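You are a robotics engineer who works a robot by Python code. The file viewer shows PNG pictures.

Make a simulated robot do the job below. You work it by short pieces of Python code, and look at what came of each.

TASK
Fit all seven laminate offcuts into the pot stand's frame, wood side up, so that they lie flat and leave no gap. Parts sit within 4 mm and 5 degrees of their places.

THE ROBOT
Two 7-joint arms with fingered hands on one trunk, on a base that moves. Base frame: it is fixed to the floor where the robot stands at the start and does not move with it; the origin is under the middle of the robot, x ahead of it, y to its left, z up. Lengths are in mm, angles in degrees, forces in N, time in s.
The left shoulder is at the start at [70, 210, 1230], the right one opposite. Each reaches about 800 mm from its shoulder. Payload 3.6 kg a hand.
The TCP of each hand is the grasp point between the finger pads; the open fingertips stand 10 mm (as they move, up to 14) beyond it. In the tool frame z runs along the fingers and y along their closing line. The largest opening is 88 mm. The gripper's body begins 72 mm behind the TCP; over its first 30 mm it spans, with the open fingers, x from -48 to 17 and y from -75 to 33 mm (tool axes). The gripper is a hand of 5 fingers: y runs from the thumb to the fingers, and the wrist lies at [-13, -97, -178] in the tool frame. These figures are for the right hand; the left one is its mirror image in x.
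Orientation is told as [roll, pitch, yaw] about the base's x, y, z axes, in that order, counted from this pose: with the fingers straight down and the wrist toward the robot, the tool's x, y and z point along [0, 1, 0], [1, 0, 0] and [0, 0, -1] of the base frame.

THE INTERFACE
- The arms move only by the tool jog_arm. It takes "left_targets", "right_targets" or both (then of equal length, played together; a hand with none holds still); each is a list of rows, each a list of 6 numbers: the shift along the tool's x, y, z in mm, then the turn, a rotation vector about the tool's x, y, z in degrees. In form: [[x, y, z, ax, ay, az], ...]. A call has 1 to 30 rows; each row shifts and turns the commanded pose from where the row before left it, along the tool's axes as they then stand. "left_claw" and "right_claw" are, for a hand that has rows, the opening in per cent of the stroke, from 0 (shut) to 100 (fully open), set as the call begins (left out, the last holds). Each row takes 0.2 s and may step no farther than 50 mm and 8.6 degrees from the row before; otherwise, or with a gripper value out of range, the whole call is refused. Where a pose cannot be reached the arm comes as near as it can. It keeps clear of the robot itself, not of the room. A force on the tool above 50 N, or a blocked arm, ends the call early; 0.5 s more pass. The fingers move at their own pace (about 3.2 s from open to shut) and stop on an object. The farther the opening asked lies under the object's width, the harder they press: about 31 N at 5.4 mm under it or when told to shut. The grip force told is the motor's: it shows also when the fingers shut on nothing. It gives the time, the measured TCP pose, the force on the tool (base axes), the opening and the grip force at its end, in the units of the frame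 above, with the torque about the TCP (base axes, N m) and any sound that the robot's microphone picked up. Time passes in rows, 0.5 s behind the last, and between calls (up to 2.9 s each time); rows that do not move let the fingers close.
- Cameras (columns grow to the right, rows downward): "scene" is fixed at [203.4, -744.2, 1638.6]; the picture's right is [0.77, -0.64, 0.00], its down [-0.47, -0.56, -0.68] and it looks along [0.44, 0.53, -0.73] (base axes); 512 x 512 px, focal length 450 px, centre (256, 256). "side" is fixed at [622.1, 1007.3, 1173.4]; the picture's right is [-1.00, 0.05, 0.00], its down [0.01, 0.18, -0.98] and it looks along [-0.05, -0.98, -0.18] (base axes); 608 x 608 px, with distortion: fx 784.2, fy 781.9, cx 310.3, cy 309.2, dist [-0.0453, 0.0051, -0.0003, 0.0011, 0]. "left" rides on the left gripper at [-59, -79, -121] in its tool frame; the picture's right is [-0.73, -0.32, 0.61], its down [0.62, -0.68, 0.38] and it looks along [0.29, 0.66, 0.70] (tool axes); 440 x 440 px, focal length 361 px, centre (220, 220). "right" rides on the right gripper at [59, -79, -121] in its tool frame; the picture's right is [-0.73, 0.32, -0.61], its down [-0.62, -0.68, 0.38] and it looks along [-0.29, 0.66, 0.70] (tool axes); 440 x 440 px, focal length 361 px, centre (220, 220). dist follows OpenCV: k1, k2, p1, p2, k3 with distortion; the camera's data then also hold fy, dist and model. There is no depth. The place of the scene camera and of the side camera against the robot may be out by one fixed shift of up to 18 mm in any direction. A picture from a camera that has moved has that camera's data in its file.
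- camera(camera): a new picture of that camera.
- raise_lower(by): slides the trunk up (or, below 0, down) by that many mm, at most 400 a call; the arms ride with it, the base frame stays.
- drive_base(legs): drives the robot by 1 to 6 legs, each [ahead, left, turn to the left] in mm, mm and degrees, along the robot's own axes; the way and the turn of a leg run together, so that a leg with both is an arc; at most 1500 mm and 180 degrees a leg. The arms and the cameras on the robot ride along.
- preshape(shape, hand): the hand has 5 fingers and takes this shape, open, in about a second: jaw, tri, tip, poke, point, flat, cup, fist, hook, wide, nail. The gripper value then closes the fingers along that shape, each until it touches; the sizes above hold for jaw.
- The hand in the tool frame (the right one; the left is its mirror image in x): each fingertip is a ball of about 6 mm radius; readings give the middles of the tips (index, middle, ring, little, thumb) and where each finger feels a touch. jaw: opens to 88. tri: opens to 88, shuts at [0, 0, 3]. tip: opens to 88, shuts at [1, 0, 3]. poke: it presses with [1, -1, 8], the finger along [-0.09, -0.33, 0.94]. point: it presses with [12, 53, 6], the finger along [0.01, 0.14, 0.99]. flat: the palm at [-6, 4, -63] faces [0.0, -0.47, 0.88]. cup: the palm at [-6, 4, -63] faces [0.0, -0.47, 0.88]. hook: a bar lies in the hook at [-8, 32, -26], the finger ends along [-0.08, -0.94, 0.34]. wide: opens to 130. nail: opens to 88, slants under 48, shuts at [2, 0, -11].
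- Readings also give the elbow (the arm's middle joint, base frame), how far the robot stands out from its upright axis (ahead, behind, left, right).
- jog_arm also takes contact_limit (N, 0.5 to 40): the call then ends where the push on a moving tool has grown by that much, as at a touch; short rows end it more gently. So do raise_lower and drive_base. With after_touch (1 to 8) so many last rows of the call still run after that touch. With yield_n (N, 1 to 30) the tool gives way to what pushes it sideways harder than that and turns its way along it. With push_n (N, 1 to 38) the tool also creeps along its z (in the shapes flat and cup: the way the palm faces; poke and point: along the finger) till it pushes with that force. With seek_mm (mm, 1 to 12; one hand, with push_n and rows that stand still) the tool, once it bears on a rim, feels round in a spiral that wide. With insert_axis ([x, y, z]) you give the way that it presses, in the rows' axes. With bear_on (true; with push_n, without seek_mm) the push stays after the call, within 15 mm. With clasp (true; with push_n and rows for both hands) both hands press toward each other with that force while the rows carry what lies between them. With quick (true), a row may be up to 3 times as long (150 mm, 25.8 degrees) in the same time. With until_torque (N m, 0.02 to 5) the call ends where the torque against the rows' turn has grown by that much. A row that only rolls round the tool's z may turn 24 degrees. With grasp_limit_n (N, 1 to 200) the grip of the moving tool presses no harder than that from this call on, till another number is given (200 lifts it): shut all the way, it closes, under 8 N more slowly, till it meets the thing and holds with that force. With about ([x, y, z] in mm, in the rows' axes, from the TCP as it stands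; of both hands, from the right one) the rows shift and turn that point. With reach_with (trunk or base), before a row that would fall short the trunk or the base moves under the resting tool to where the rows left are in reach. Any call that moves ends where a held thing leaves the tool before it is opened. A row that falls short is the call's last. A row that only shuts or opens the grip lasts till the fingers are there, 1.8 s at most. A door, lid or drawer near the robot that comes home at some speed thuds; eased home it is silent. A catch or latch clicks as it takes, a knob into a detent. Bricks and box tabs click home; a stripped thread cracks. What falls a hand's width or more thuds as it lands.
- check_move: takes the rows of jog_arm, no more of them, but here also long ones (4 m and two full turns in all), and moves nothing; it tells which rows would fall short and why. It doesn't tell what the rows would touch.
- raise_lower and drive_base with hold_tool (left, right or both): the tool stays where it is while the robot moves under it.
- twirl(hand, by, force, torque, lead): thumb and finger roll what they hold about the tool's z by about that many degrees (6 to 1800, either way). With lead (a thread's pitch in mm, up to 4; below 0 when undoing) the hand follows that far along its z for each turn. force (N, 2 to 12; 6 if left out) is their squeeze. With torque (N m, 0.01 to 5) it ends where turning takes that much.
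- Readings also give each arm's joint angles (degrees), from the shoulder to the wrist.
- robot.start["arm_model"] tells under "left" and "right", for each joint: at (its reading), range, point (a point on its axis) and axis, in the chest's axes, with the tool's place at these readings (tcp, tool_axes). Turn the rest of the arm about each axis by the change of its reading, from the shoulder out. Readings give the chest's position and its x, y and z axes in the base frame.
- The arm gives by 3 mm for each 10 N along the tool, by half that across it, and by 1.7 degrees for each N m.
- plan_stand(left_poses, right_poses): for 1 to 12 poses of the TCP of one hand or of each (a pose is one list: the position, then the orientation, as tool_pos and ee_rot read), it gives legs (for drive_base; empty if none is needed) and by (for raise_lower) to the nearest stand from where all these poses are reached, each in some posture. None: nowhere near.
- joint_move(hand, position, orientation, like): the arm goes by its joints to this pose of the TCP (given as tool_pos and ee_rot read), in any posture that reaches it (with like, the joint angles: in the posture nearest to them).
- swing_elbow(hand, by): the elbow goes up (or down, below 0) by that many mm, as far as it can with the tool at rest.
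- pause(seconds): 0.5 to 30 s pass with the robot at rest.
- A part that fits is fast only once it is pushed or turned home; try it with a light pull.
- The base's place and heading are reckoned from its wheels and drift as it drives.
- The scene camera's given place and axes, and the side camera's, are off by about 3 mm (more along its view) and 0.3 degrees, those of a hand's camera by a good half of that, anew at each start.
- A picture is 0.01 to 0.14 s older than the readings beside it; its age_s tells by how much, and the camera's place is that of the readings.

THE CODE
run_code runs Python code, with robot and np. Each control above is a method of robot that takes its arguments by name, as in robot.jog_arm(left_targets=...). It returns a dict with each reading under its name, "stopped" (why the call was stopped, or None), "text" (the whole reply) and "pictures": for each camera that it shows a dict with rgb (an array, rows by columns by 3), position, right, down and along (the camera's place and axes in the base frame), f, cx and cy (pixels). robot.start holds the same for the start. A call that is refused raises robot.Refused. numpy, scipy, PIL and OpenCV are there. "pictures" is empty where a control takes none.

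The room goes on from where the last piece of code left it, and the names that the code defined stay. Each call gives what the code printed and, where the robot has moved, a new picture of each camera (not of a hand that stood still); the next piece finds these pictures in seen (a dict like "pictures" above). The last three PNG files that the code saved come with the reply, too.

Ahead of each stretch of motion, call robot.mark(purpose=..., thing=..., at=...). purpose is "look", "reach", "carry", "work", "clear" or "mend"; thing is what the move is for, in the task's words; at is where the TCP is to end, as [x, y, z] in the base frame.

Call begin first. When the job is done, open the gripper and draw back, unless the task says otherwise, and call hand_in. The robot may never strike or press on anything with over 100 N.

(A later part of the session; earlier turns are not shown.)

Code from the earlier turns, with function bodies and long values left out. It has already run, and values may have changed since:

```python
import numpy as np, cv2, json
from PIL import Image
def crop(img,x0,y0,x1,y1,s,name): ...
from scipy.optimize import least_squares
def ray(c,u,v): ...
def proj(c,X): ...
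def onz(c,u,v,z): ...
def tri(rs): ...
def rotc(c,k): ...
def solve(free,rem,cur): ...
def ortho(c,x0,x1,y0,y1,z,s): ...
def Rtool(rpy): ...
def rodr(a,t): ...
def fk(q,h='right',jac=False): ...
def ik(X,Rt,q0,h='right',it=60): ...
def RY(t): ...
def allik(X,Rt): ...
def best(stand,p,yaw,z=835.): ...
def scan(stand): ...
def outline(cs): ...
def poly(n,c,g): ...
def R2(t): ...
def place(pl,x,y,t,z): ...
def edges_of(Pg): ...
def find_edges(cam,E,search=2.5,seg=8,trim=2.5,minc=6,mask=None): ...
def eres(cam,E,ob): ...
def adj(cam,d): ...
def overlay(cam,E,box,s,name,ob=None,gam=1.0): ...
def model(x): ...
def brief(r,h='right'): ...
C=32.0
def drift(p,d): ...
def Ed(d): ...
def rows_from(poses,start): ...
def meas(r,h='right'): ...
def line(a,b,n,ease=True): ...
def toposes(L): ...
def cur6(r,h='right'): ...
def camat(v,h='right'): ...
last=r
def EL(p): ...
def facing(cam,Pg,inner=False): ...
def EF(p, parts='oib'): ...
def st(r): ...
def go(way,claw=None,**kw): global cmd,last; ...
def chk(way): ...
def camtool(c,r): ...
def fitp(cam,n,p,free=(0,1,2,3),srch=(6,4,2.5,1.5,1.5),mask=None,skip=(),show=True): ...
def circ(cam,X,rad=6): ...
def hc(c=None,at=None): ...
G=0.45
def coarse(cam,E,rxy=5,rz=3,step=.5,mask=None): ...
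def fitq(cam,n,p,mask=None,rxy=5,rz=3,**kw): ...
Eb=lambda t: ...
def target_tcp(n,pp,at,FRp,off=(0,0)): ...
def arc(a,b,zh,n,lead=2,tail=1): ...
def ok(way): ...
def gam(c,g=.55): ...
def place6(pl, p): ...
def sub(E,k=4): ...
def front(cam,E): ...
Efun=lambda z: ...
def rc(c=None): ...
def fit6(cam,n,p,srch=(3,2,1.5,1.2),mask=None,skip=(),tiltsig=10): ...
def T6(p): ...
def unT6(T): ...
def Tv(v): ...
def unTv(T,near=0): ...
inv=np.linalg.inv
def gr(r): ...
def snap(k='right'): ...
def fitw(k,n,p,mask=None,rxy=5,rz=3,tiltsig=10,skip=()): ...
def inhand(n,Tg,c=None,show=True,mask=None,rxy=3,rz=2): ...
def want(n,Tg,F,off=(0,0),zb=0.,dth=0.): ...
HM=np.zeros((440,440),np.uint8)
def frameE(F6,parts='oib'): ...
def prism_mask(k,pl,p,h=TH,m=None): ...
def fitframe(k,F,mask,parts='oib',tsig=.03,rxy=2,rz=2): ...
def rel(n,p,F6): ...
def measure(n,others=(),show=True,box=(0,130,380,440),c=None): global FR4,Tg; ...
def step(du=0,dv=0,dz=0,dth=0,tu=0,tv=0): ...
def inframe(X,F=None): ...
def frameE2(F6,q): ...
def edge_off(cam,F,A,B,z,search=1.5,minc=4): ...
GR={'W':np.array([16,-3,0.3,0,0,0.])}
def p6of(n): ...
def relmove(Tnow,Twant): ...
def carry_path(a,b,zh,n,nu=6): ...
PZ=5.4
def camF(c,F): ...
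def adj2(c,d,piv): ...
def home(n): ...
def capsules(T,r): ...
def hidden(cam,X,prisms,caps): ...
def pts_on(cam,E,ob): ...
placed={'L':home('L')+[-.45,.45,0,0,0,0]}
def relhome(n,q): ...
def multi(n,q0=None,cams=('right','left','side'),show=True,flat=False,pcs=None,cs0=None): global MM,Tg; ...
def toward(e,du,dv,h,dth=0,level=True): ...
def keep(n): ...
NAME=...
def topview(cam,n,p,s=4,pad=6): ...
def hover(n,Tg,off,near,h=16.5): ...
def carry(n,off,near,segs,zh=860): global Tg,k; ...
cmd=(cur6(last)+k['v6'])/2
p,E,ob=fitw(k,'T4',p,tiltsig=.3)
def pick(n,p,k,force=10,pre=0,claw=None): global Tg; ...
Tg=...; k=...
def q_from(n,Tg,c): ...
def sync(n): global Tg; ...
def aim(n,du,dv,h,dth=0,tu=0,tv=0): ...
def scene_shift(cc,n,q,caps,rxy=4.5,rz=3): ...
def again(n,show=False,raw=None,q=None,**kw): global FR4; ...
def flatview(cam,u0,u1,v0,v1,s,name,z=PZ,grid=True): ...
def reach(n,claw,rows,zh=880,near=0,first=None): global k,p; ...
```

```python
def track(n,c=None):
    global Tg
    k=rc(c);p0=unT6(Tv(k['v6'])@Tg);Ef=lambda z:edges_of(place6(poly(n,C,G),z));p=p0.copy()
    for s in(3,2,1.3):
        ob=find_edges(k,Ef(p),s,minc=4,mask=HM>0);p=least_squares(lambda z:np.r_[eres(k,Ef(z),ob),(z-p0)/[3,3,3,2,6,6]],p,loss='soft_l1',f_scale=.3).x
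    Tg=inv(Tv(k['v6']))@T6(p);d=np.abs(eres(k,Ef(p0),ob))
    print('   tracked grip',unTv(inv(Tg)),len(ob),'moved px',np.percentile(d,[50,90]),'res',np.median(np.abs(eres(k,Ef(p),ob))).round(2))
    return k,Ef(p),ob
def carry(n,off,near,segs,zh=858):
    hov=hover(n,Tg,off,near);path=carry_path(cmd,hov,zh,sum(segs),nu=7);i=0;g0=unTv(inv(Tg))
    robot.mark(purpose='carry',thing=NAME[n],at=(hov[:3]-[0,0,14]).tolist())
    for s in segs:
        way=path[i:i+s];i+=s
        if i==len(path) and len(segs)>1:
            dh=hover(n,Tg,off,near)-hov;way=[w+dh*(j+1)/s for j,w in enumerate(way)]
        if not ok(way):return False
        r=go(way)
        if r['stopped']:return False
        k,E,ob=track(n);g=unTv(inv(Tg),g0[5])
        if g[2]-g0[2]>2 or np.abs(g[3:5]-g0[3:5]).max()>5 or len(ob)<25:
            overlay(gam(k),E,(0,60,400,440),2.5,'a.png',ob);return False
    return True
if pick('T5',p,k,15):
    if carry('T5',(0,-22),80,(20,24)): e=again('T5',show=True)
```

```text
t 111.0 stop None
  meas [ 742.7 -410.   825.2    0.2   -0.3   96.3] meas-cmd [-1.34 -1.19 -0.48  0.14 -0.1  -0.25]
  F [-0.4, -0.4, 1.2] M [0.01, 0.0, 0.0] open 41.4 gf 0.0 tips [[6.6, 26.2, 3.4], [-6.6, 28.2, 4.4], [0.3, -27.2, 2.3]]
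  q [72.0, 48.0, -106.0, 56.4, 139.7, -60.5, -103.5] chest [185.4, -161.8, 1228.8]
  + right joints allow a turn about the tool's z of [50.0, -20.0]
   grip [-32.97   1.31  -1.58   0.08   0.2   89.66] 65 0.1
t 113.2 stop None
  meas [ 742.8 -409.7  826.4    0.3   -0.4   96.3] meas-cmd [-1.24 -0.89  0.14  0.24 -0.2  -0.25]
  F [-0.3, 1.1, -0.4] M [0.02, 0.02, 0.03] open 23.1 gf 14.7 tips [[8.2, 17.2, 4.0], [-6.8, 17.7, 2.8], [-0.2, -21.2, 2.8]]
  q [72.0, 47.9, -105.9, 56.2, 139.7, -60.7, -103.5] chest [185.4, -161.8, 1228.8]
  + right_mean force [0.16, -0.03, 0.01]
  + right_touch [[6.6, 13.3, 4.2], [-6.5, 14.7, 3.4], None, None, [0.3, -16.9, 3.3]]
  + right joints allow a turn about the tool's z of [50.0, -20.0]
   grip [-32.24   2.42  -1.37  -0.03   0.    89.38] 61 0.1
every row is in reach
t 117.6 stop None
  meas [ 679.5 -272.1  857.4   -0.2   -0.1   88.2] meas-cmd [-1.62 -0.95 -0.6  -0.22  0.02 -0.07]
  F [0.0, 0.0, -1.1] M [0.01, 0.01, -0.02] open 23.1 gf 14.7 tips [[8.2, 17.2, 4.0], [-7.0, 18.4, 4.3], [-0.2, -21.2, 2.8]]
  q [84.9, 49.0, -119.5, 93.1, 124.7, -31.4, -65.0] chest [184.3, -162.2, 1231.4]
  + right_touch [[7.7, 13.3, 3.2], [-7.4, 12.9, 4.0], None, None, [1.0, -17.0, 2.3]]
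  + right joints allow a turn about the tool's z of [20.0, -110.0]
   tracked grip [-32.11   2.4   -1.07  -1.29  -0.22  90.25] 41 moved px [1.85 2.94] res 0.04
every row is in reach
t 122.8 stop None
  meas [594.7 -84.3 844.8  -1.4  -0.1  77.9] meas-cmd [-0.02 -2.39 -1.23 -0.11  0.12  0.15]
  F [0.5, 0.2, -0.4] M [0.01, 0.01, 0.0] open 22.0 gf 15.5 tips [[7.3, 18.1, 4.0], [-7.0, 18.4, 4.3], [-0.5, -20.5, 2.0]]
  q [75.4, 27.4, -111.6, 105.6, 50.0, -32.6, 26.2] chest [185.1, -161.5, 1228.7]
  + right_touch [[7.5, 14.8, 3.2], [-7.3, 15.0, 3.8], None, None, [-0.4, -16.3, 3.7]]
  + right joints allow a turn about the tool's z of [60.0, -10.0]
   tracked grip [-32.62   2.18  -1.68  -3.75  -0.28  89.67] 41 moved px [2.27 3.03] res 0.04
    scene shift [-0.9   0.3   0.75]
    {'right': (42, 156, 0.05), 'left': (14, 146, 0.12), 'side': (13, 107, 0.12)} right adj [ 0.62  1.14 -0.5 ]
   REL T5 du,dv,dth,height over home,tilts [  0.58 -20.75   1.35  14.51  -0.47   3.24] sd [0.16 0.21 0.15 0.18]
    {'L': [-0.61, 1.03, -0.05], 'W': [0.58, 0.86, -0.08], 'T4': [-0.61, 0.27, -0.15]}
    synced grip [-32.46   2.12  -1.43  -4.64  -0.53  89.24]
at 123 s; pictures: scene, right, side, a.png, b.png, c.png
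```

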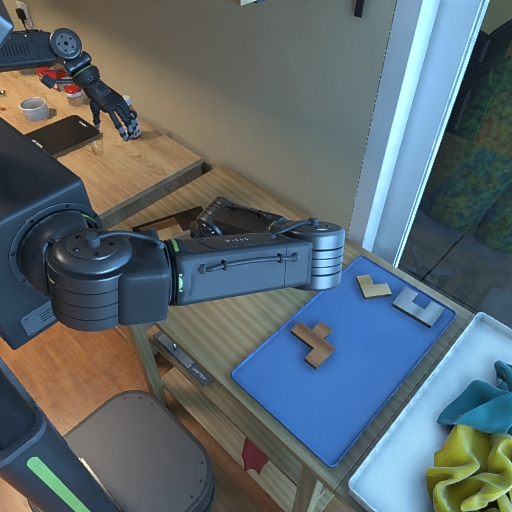

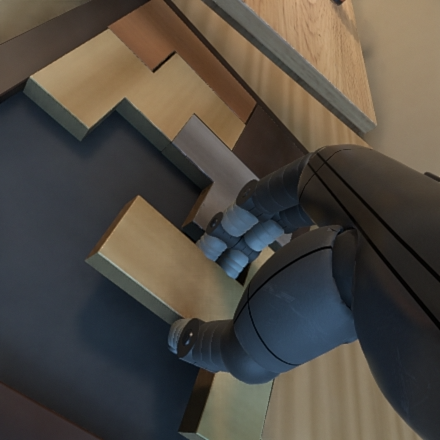

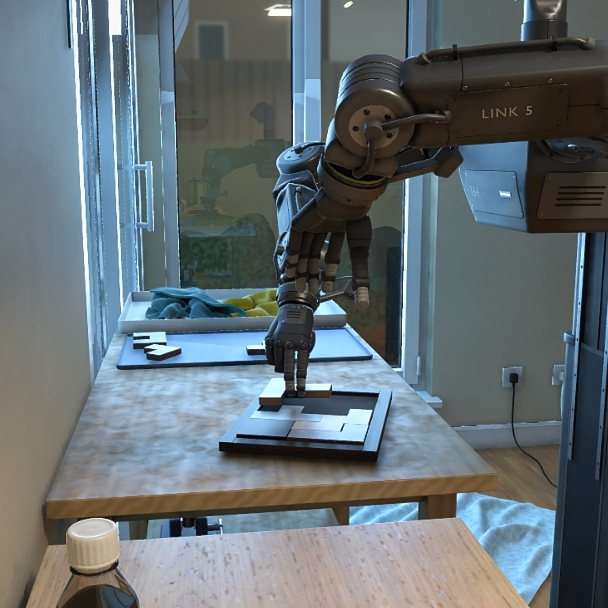

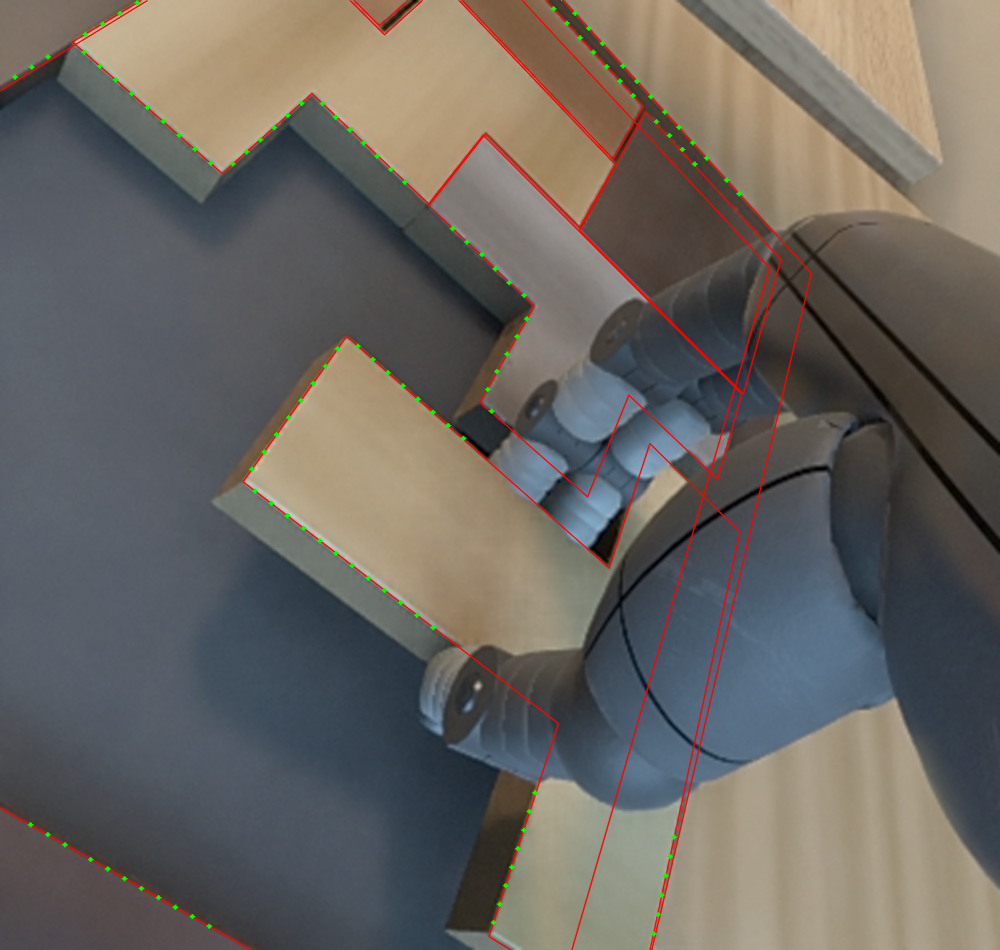

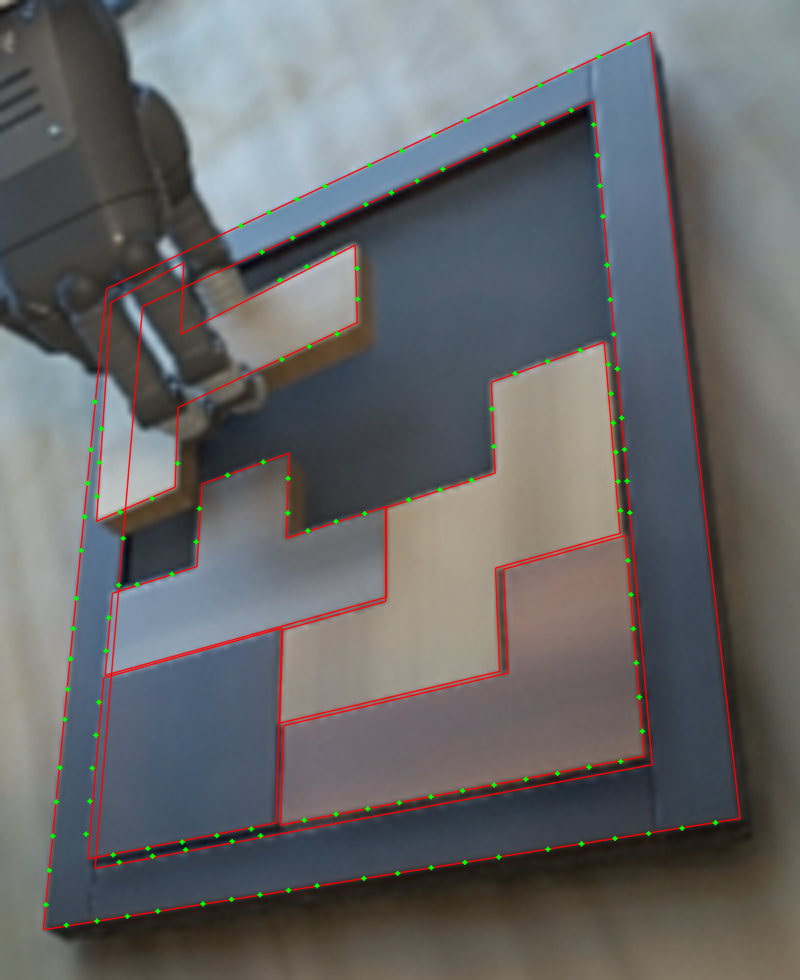

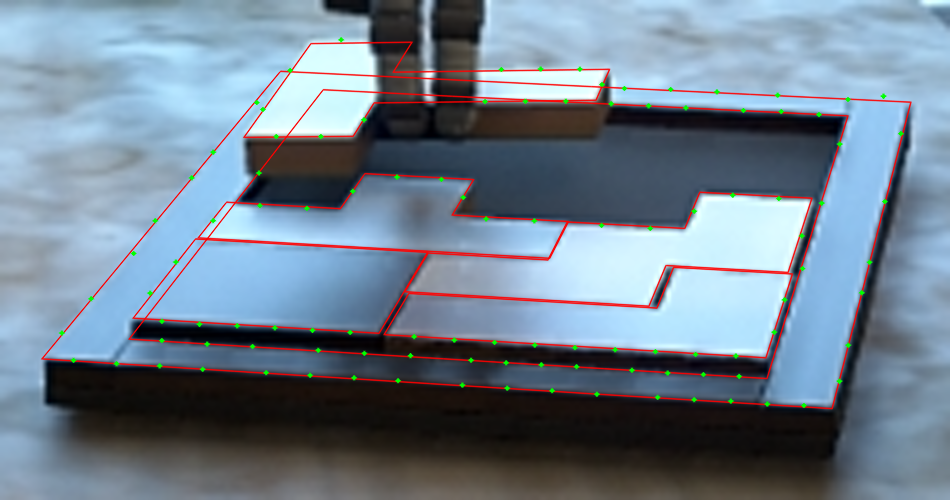

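```python
way=[aim('T5',*a) for a in [(.4,-21,14,.6,-.2,1.5),(.1,-21,12.3),(-.2,-21,10),(-.6,-21,7.6),(-.6,-21,5.2),(-.5,-21,3),(-.4,-21,1.2)]]
r=go(way,contact_limit=4);e=again('T5',show=('right','left'))
```

```text
t 125.2 stop None
  meas [594.2 -82.6 831.7  -4.4  -0.5  76.5] meas-cmd [ 0.33 -0.99 -0.28  0.13  0.15  0.08]
  F [0.1, 0.7, -1.4] M [0.03, 0.05, 0.02] open 22.7 gf 14.8 tips [[7.3, 18.1, 4.0], [-7.0, 18.4, 4.3], [1.1, -20.1, 2.7]]
  q [70.9, 27.5, -109.5, 105.9, 40.2, -35.6, 30.8] chest [185.0, -161.6, 1228.7]
  + right_touch [[6.5, 15.4, 3.0], [-6.6, 15.1, 4.9], None, None, [0.8, -16.6, 2.5]]
  + right joints allow a turn about the tool's z of [50.0, -20.0]
    scene shift [-0.1  0.3  0. ]
    {'right': (42, 145, 0.07), 'left': (10, 139, 0.1), 'side': (12, 108, 0.14)} right adj [ 0.62  1.1  -0.26]
   REL T5 du,dv,dth,height over home,tilts [ -0.15 -21.26  -1.86   0.77   0.3   -1.01] sd [0.12 0.2  0.16 0.13]
    {'L': [-0.75, 1.06, -0.15], 'W': [0.38, 0.93, -0.05], 'T4': [-0.6, 0.24, -0.18]}
    synced grip [-33.01   1.79  -0.95  -3.45  -0.16  91.03]
at 125 s; pictures: scene, right, side, a.png, b.png
```

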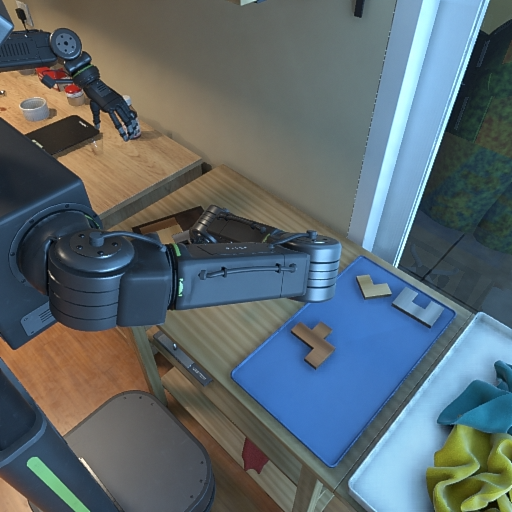

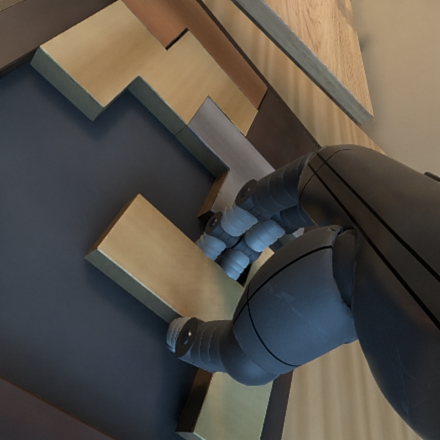

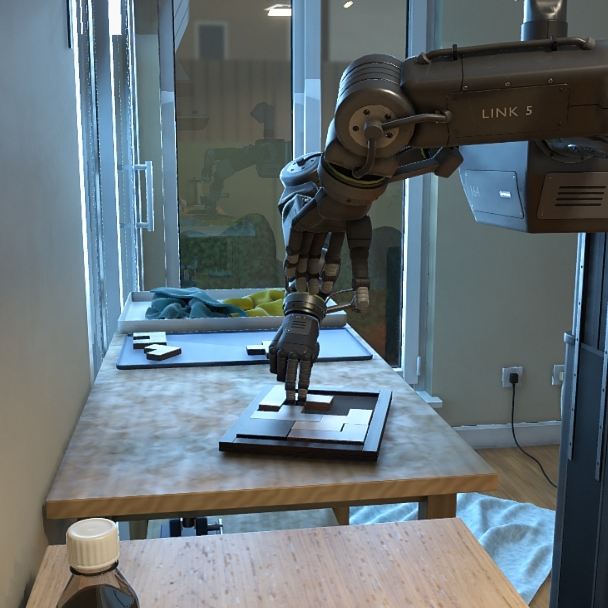

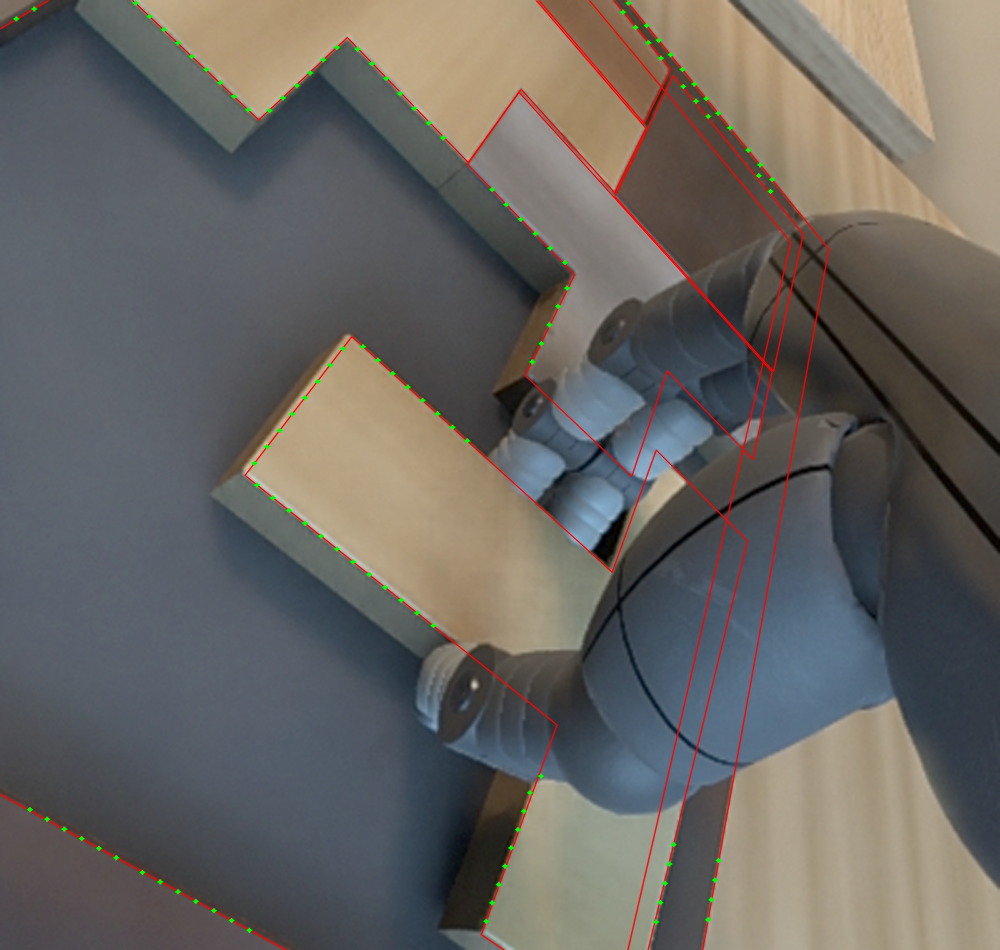

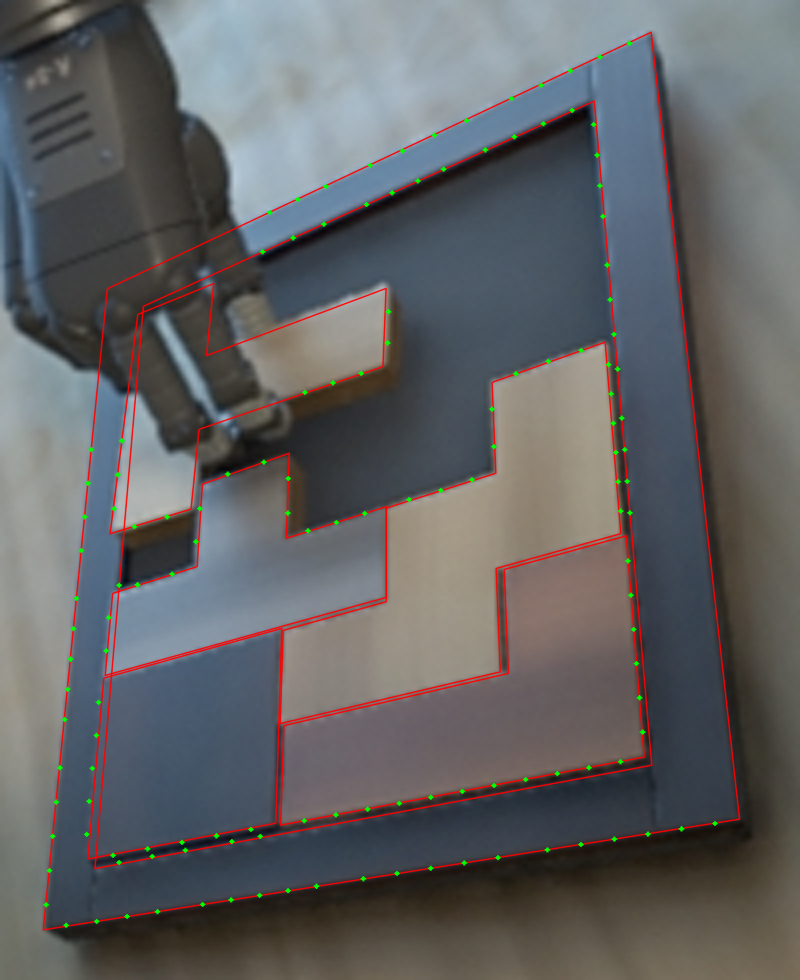

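```python
TH_=np.array([0.3,-23.8,2.4])
def thumb_at(u,v,z,rpy,th=TH_):
    T=Tv(np.r_[0,0,0,rpy]);T[:3,3]=np.array([u,v,z])-T[:3,:3]@th;return relmove(MM['Tt'],T)
def tipsF(v=None):
    T=MM['Tt'] if v is None else MM['Tt']@inv(Tv(cmd))@Tv(v);return np.array(last['right_fingertips'])[[0,1,4]]@T[:3,:3].T+T[:3,3]
robot.mark(purpose='work',thing=NAME['T5'],at=step(13,22,8)[:3].tolist())
r=go([cmd],claw=40)
e=again('T5',q=home('T5')+[-.3,-21,-.5,0,0,0],flat=True,show=('right','left'))
print(tipsF(),unTv(MM['Tt'],90))
t0_=MM['Tt'][:3,:3]@TH_+MM['Tt'][:3,3]
way=[thumb_at(t0_[0],t0_[1],t0_[2]+1,[-3,-6,89.5]),thumb_at(t0_[0]+.5,t0_[1]+.5,PZ-2.2,[-1,-12,90]),thumb_at(t0_[0]+2,t0_[1]+2.5,PZ-2,[0,-15,90]),
     thumb_at(101,27,PZ-2,[0,-15,90]),thumb_at(103.5,32,PZ-2,[0,-15,90]),thumb_at(105.5,36.5,PZ-2,[0,-15,90]),thumb_at(107,40.3,PZ-2,[0,-15,90]),thumb_at(108,43,PZ-2,[0,-15,90])]
for w in way:print(tipsF(w).ravel())
ok(way)
```

```text
t 126.7 stop None
  meas [594.2 -82.9 831.7  -4.5  -0.5  76.5] meas-cmd [ 0.33 -1.29 -0.28  0.03  0.15  0.08]
  F [0.1, 0.3, -0.8] M [0.01, -0.01, -0.04] open 35.7 gf 0.1 tips [[7.0, 22.6, 2.9], [-6.6, 23.8, 2.9], [0.1, -24.7, 1.8]]
  q [70.9, 27.6, -109.5, 105.9, 40.2, -35.6, 30.8] chest [185.0, -161.6, 1228.7]
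  + right_mean force [-0.11, -0.27, -0.12]
  + right joints allow a turn about the tool's z of [50.0, -20.0]
    scene shift [-0.1  0.3  0. ]
    {'right': (44, 144, 0.08), 'left': (15, 142, 0.11), 'side': (14, 109, 0.14)} right adj [ 0.61  0.93 -0.28]
   REL T5 du,dv,dth,height over home,tilts [ -0.82 -22.19  -1.98  -0.01   0.03   0.  ] sd [0.1  0.15 0.12 0.07]
    {'L': [-0.75, 1.05, -0.16], 'W': [0.44, 0.87, -0.08], 'T4': [-0.62, 0.3, -0.23]}
    synced grip [-32.16   2.42  -0.43  -4.49  -0.43  91.12]
[[ 88.7   67.4    1.7 ]
 [102.27  68.39   2.78]
 [ 94.78  19.99   2.96]] [95.11 44.68  4.96 -4.49 -0.46 89.14]
[ 88.38  67.19   7.36 101.97  68.19   8.19  94.8   19.94   3.87]
[ 88.45  66.92  12.24 102.05  68.04  12.73  95.33  20.4    3.6 ]
[ 89.94  68.35  14.93 103.54  69.51  15.24  96.84  22.38   3.75]
[ 94.3   71.95  14.93 107.9   73.11  15.24 101.2   25.98   3.75]
[ 96.8   76.95  14.93 110.4   78.11  15.24 103.7   30.98   3.75]
[ 98.8   81.45  14.93 112.4   82.61  15.24 105.7   35.48   3.75]
[100.3   85.25  14.93 113.9   86.41  15.24 107.2   39.28   3.75]
[101.3   87.95  14.93 114.9   89.11  15.24 108.2   41.98   3.75]
every row is in reach
at 127 s; pictures: scene, right, side, a.png, b.png
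```

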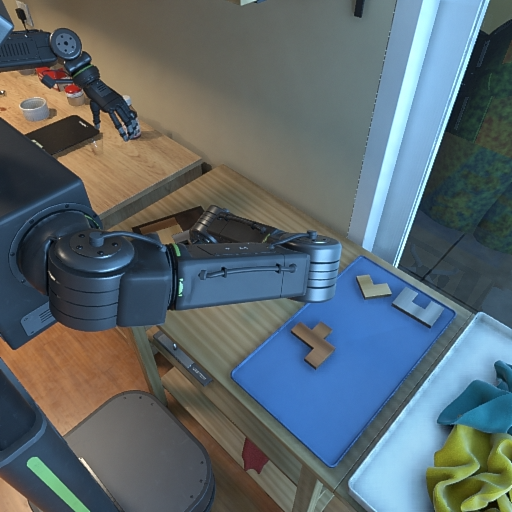

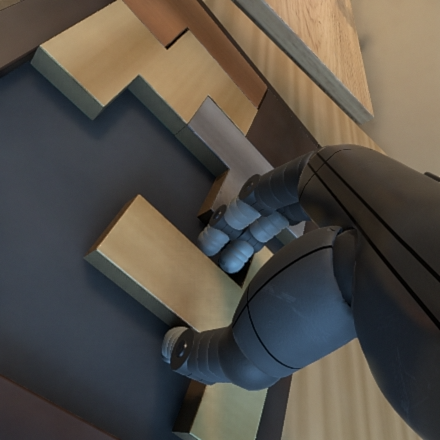

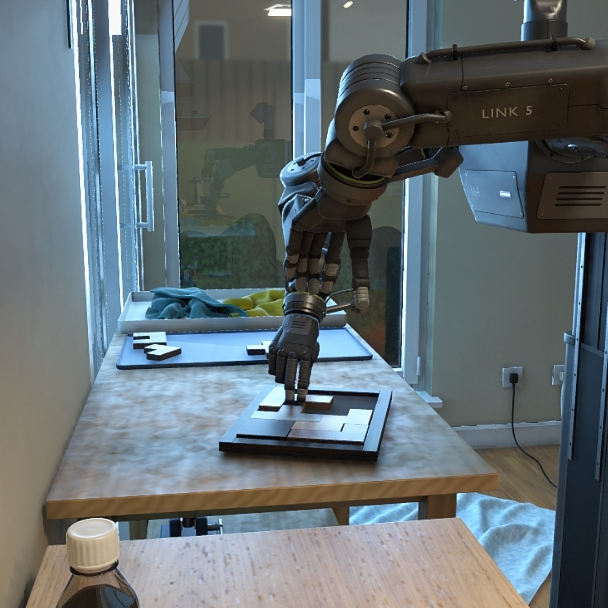

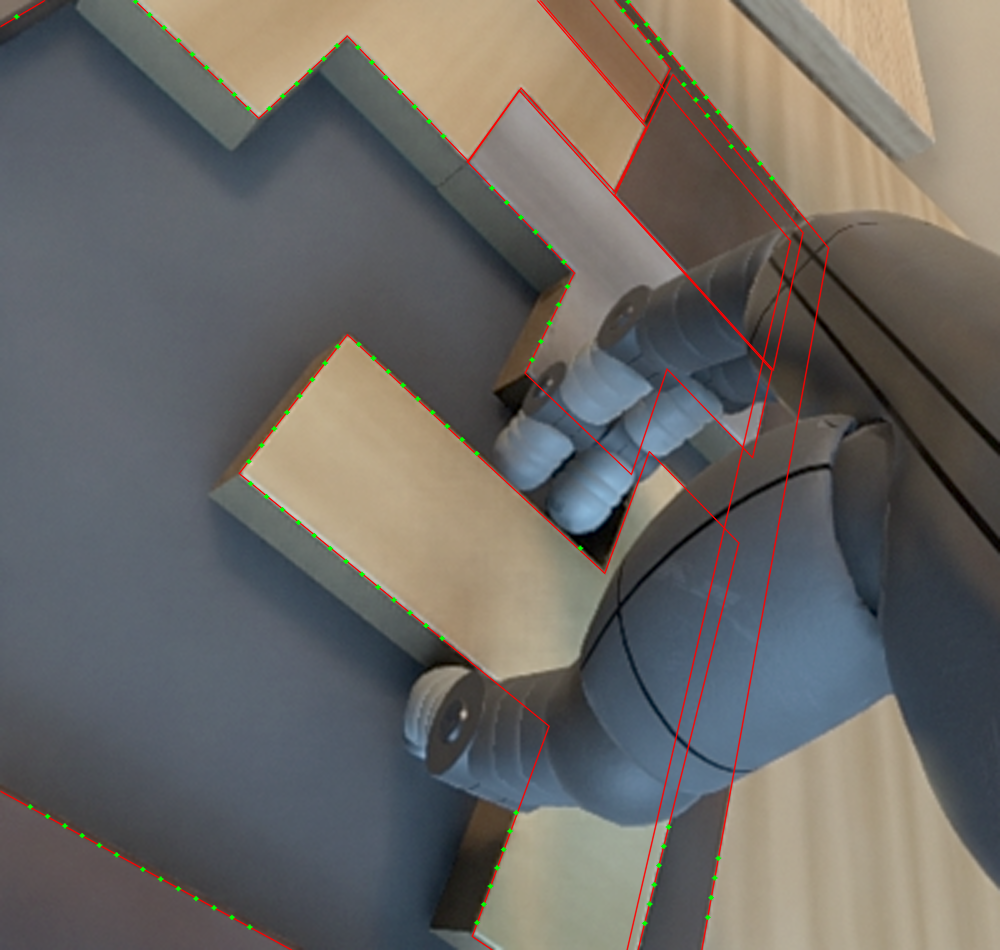

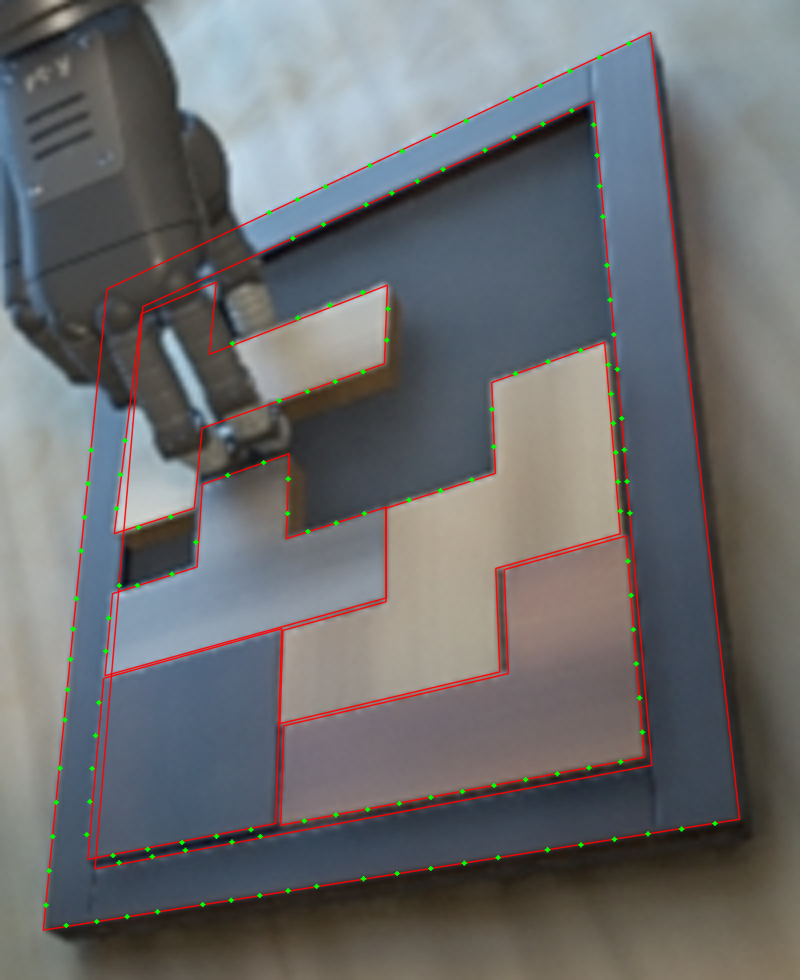

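```python
o=[0,-15,90]
way=[thumb_at(t0_[0],t0_[1],t0_[2]+1,[-3,-6,89.5]),thumb_at(t0_[0]+1,t0_[1],PZ-2.2,[-1,-12,90]),thumb_at(101,21,PZ-2.3,o),thumb_at(106.3,22,PZ-2.3,o),
     thumb_at(107.2,26,PZ-2.3,o),thumb_at(107.3,31,PZ-2.3,o),thumb_at(107.3,36,PZ-2.3,o),thumb_at(107.4,40.3,PZ-2.3,o),thumb_at(107.5,43.3,PZ-2.3,o)]
r=go(way,contact_limit=6)
if not r['stopped']:
    e=again('T5',q=home('T5')+[.5,-1,0,0,0,0],flat=True,show=('right',));print(tipsF())
    flatview(MM['cams']['left'],-40,170,-40,230,3.5,'b.png')
```

```text
t 129.0 stop None
  meas [611.8 -65.4 837.8  -0.3 -15.   77.1] meas-cmd [ 0.94 -1.45 -0.88 -0.25  0.2  -0.19]
  F [-0.7, -0.7, -0.2] M [-0.01, 0.02, 0.02] open 34.7 gf 0.0 tips [[7.0, 22.6, 2.9], [-6.9, 22.7, 3.2], [0.1, -24.7, 1.8]]
  q [66.8, 31.0, -107.0, 100.9, 38.3, -16.7, 28.8] chest [184.8, -161.6, 1228.7]
  + right_touch [None, None, None, None, [-3.3, -22.5, 4.1]]
  + right joints allow a turn about the tool's z of [80.0, -290.0]
    scene shift [-0.5 -0.1  0. ]
    {'right': (48, 152, 0.08), 'left': (13, 137, 0.11), 'side': (10, 104, 0.13)} right adj [-0.24  0.92 -0.17]
   REL T5 du,dv,dth,height over home,tilts [ 0.47 -1.65  0.14  0.03  0.01 -0.03] sd [0.11 0.23 0.09 0.08]
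    {'L': [-0.69, 1.04, -0.06], 'W': [0.31, 0.72, -0.23], 'T4': [-0.51, 0.17, -0.07]}
    synced grip [-20.86   2.67   7.14  -0.21 -14.9   89.55]
[[100.74  87.64  15.55]
 [114.64  87.73  15.34]
 [107.39  41.61   4.48]]
at 129 s; pictures: scene, right, side, a.png, b.png
```

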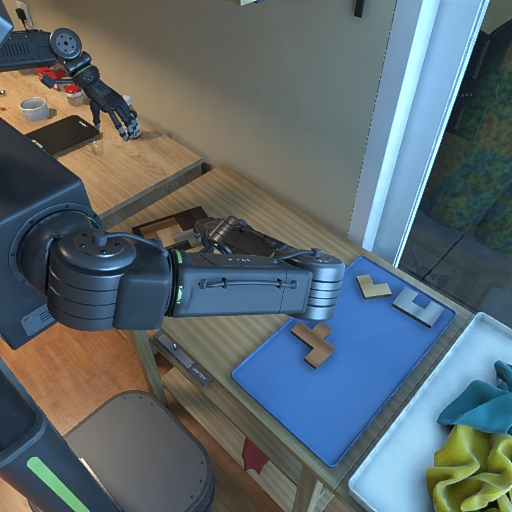

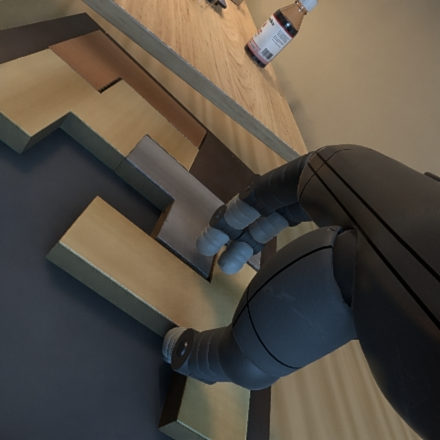

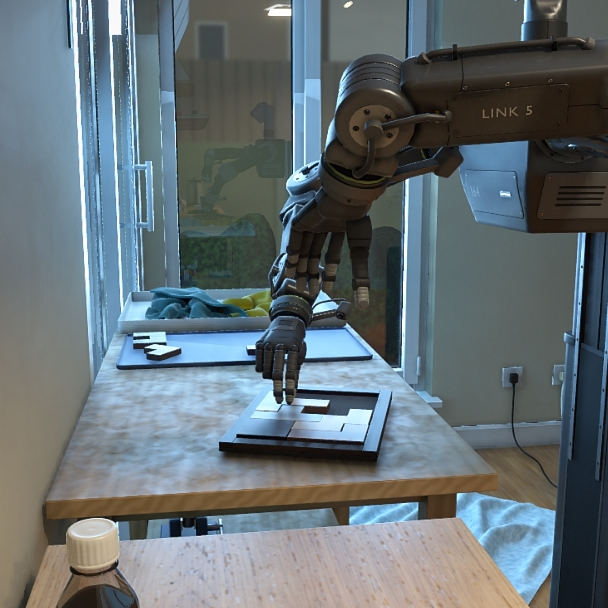

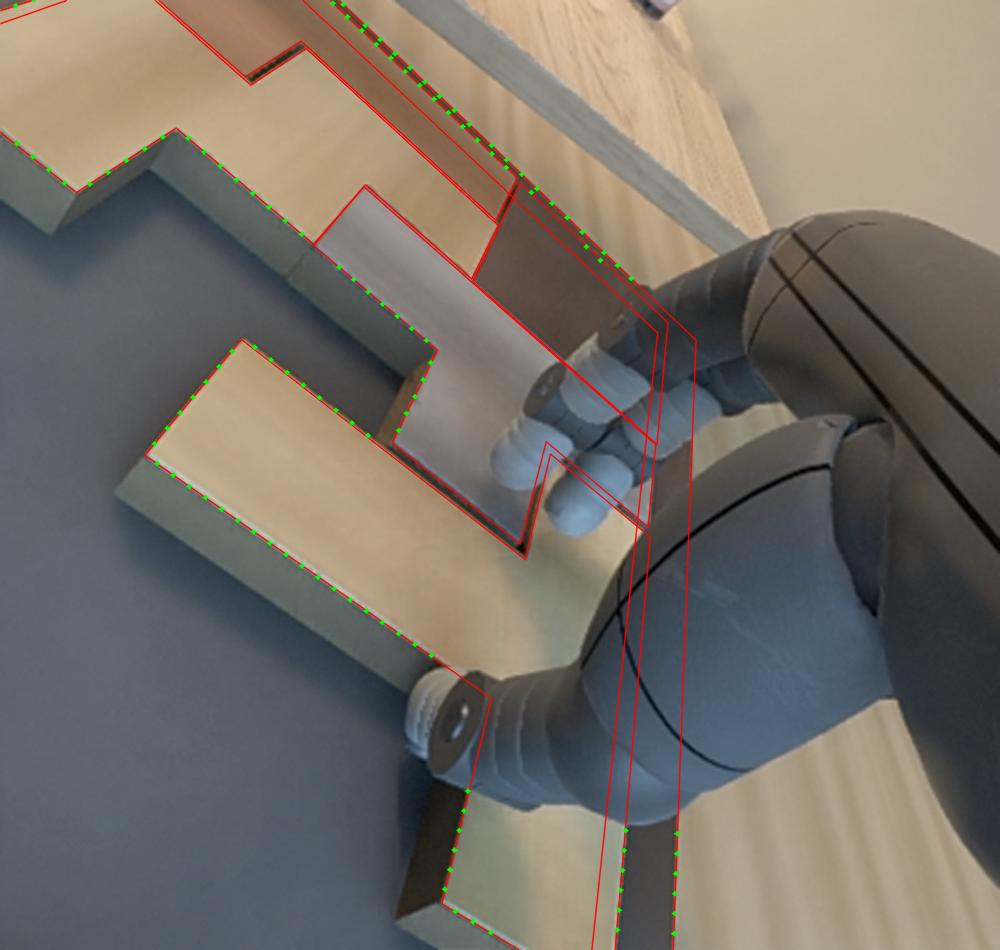

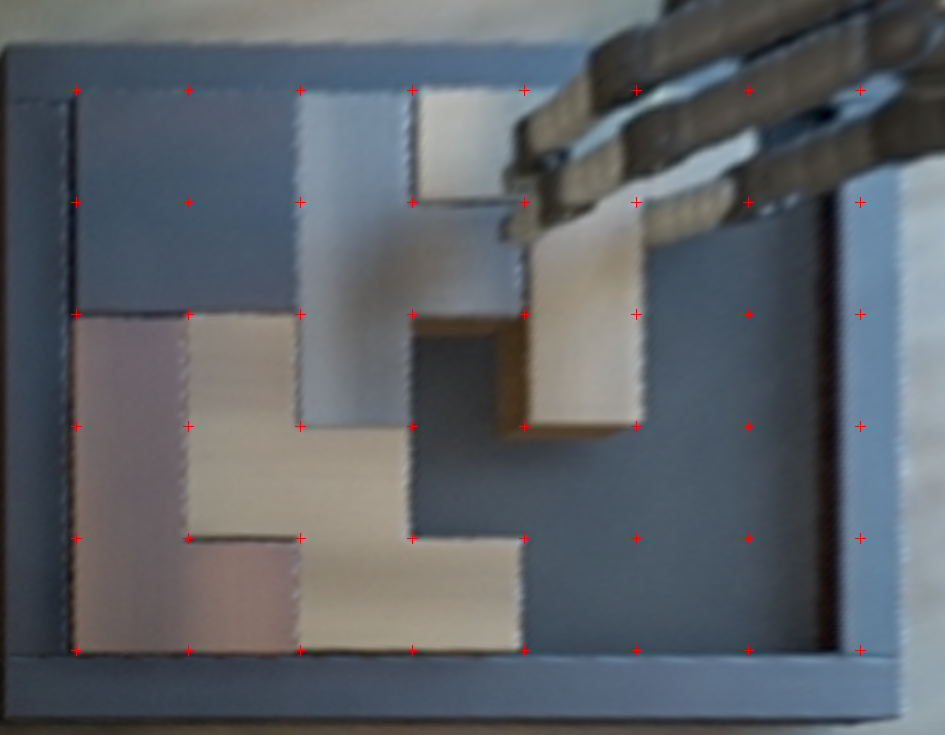

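```python
r=go([step(.1,1.0,0),step(.1,1.9,0)])
e=again('T5',q=home('T5')+[.5,0,0,0,0,0],flat=True);print(tipsF())
flatview(MM['cams']['right'],-30,170,0,170,5,'a.png')
```

```text
t 129.8 stop None
  meas [610.5 -62.4 838.4  -0.3 -15.   77.1] meas-cmd [-0.87 -0.28 -0.28 -0.25  0.2  -0.19]
  F [-1.0, -0.6, -0.6] M [0.04, -0.01, -0.01] open 34.7 gf 0.0 tips [[7.0, 22.6, 2.9], [-6.9, 22.7, 3.2], [0.5, -23.9, 2.9]]
  q [66.7, 30.7, -106.8, 100.8, 38.2, -16.9, 28.8] chest [184.9, -161.7, 1228.7]
  + right_touch [None, None, None, None, [-3.6, -22.2, 3.8]]
  + right joints allow a turn about the tool's z of [80.0, -290.0]
    scene shift [-0.5 -1.3  0. ]
    {'right': (48, 154, 0.08), 'left': (14, 138, 0.12), 'side': (10, 103, 0.13)} right adj [0.11 0.12 0.22]
   REL T5 du,dv,dth,height over home,tilts [ 0.5   0.25  0.1   0.03  0.   -0.02] sd [0.11 0.22 0.09 0.08]
    {'L': [-0.7, 1.03, -0.06], 'W': [0.33, 0.69, -0.22], 'T4': [-0.5, 0.15, -0.03]}
    synced grip [-20.96   2.41   7.68  -0.23 -14.94  89.6 ]
[[100.67  89.28  16.1 ]
 [114.57  89.37  15.9 ]
 [106.93  44.31   4.15]]
at 130 s; pictures: scene, side, a.png
```

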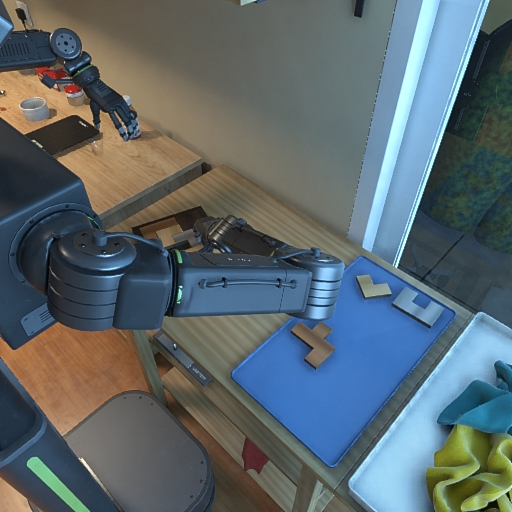

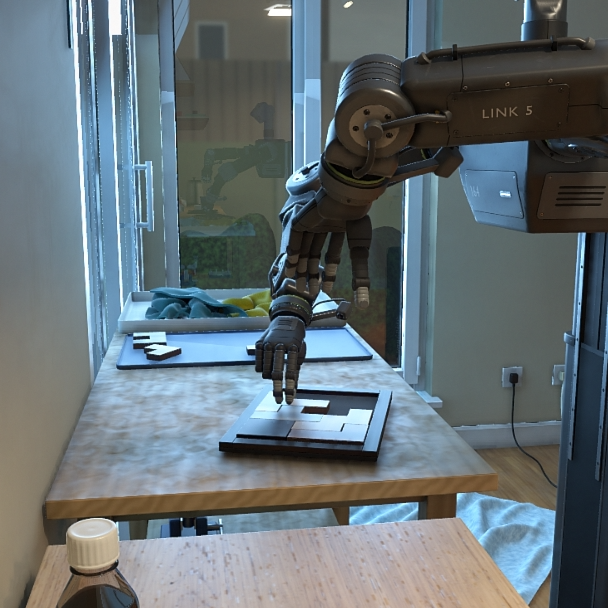

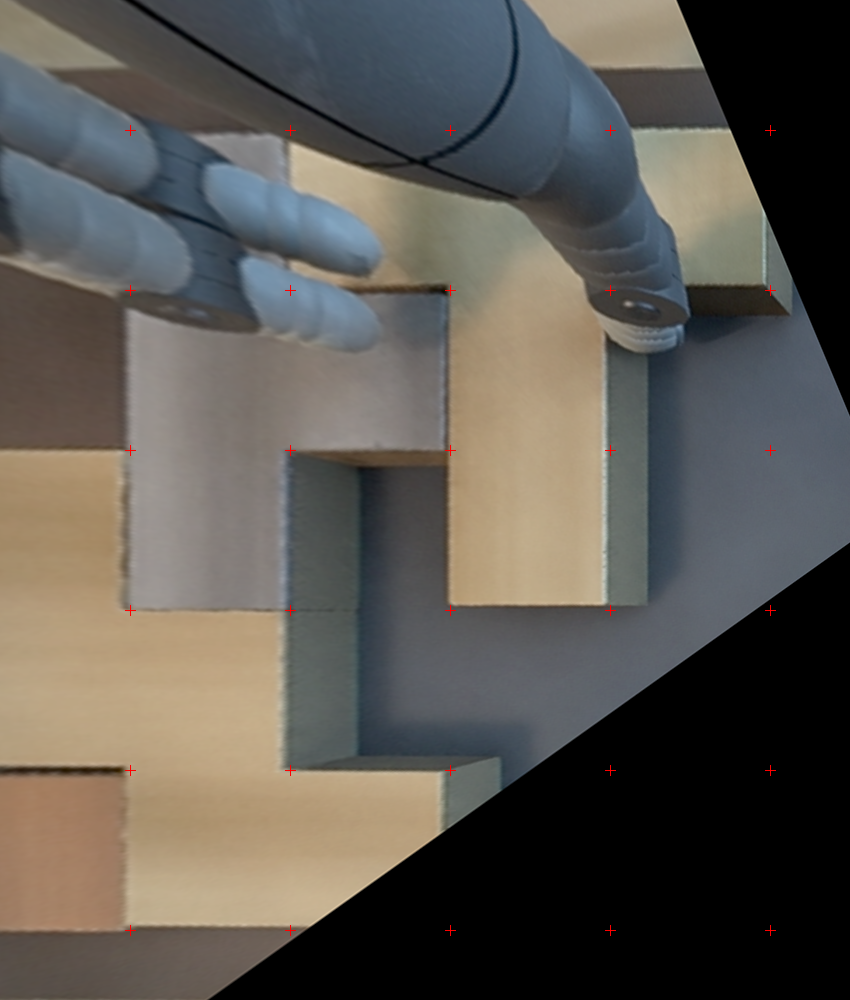

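```python
keep('T5')
way=[thumb_at(105.5,42.5,PZ-1,o),thumb_at(103,42,PZ+9,o),thumb_at(95,56,PZ+14,o),thumb_at(83,78,PZ+14,o),thumb_at(73,96,PZ+11,o),thumb_at(70,103,PZ+4,o),thumb_at(71,105.5,PZ-2.2,o),thumb_at(74,108,PZ-2.5,o),thumb_at(76.5,108.9,PZ-2.5,o)]
if ok(way):
    robot.mark(purpose='work',thing=NAME['T4'],at=way[-1][:3].tolist())
    r=go(way)
    e=again('T4',q=home('T4')+[.8,.2,0,0,0,0],flat=True);print(tipsF())
    flatview(MM['cams']['right'],-30,170,30,200,5,'a.png');flatview(MM['cams']['left'],-40,170,-40,230,3.5,'b.png')
```

```text
every row is in reach
t 132.2 stop None
  meas [595.2   5.  835.6   0.2 -15.1  77.5] meas-cmd [ 0.03 -2.58 -1.74 -0.    0.16 -0.09]
  F [-1.3, -0.1, -0.3] M [-0.01, 0.04, -0.02] open 34.8 gf 0.1 tips [[7.0, 22.6, 2.9], [-6.9, 22.7, 3.2], [1.1, -24.5, 2.4]]
  q [63.7, 19.5, -103.7, 94.6, 35.2, -21.7, 32.8] chest [184.7, -161.4, 1228.6]
  + right_touch [None, None, None, None, [-4.2, -24.7, 2.7]]
  + right joints allow a turn about the tool's z of [80.0, -120.0]
    scene shift [ 0.7  -0.9   0.75]
    {'right': (10, 119, 0.05), 'left': (3, 123, 0.14), 'side': (2, 97, 0.12)} right adj [0.02 0.03 0.25]
   REL T4 du,dv,dth,height over home,tilts [ 0.5   0.15 -0.19  0.01  0.   -0.  ] sd [0.34 0.38 0.48 0.09]
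    {'L': [-0.79, 0.94, -0.05], 'W': [0.18, 0.67, -0.15], 'T5': [0.39, 0.64, -0.05]}
    synced grip [-20.26   2.66   5.34   0.23 -15.11  90.18]
[[ 69.26 153.44  13.87]
 [ 83.16 153.63  13.55]
 [ 75.16 107.85   2.04]]
at 132 s; pictures: scene, right, side, a.png, b.png
```

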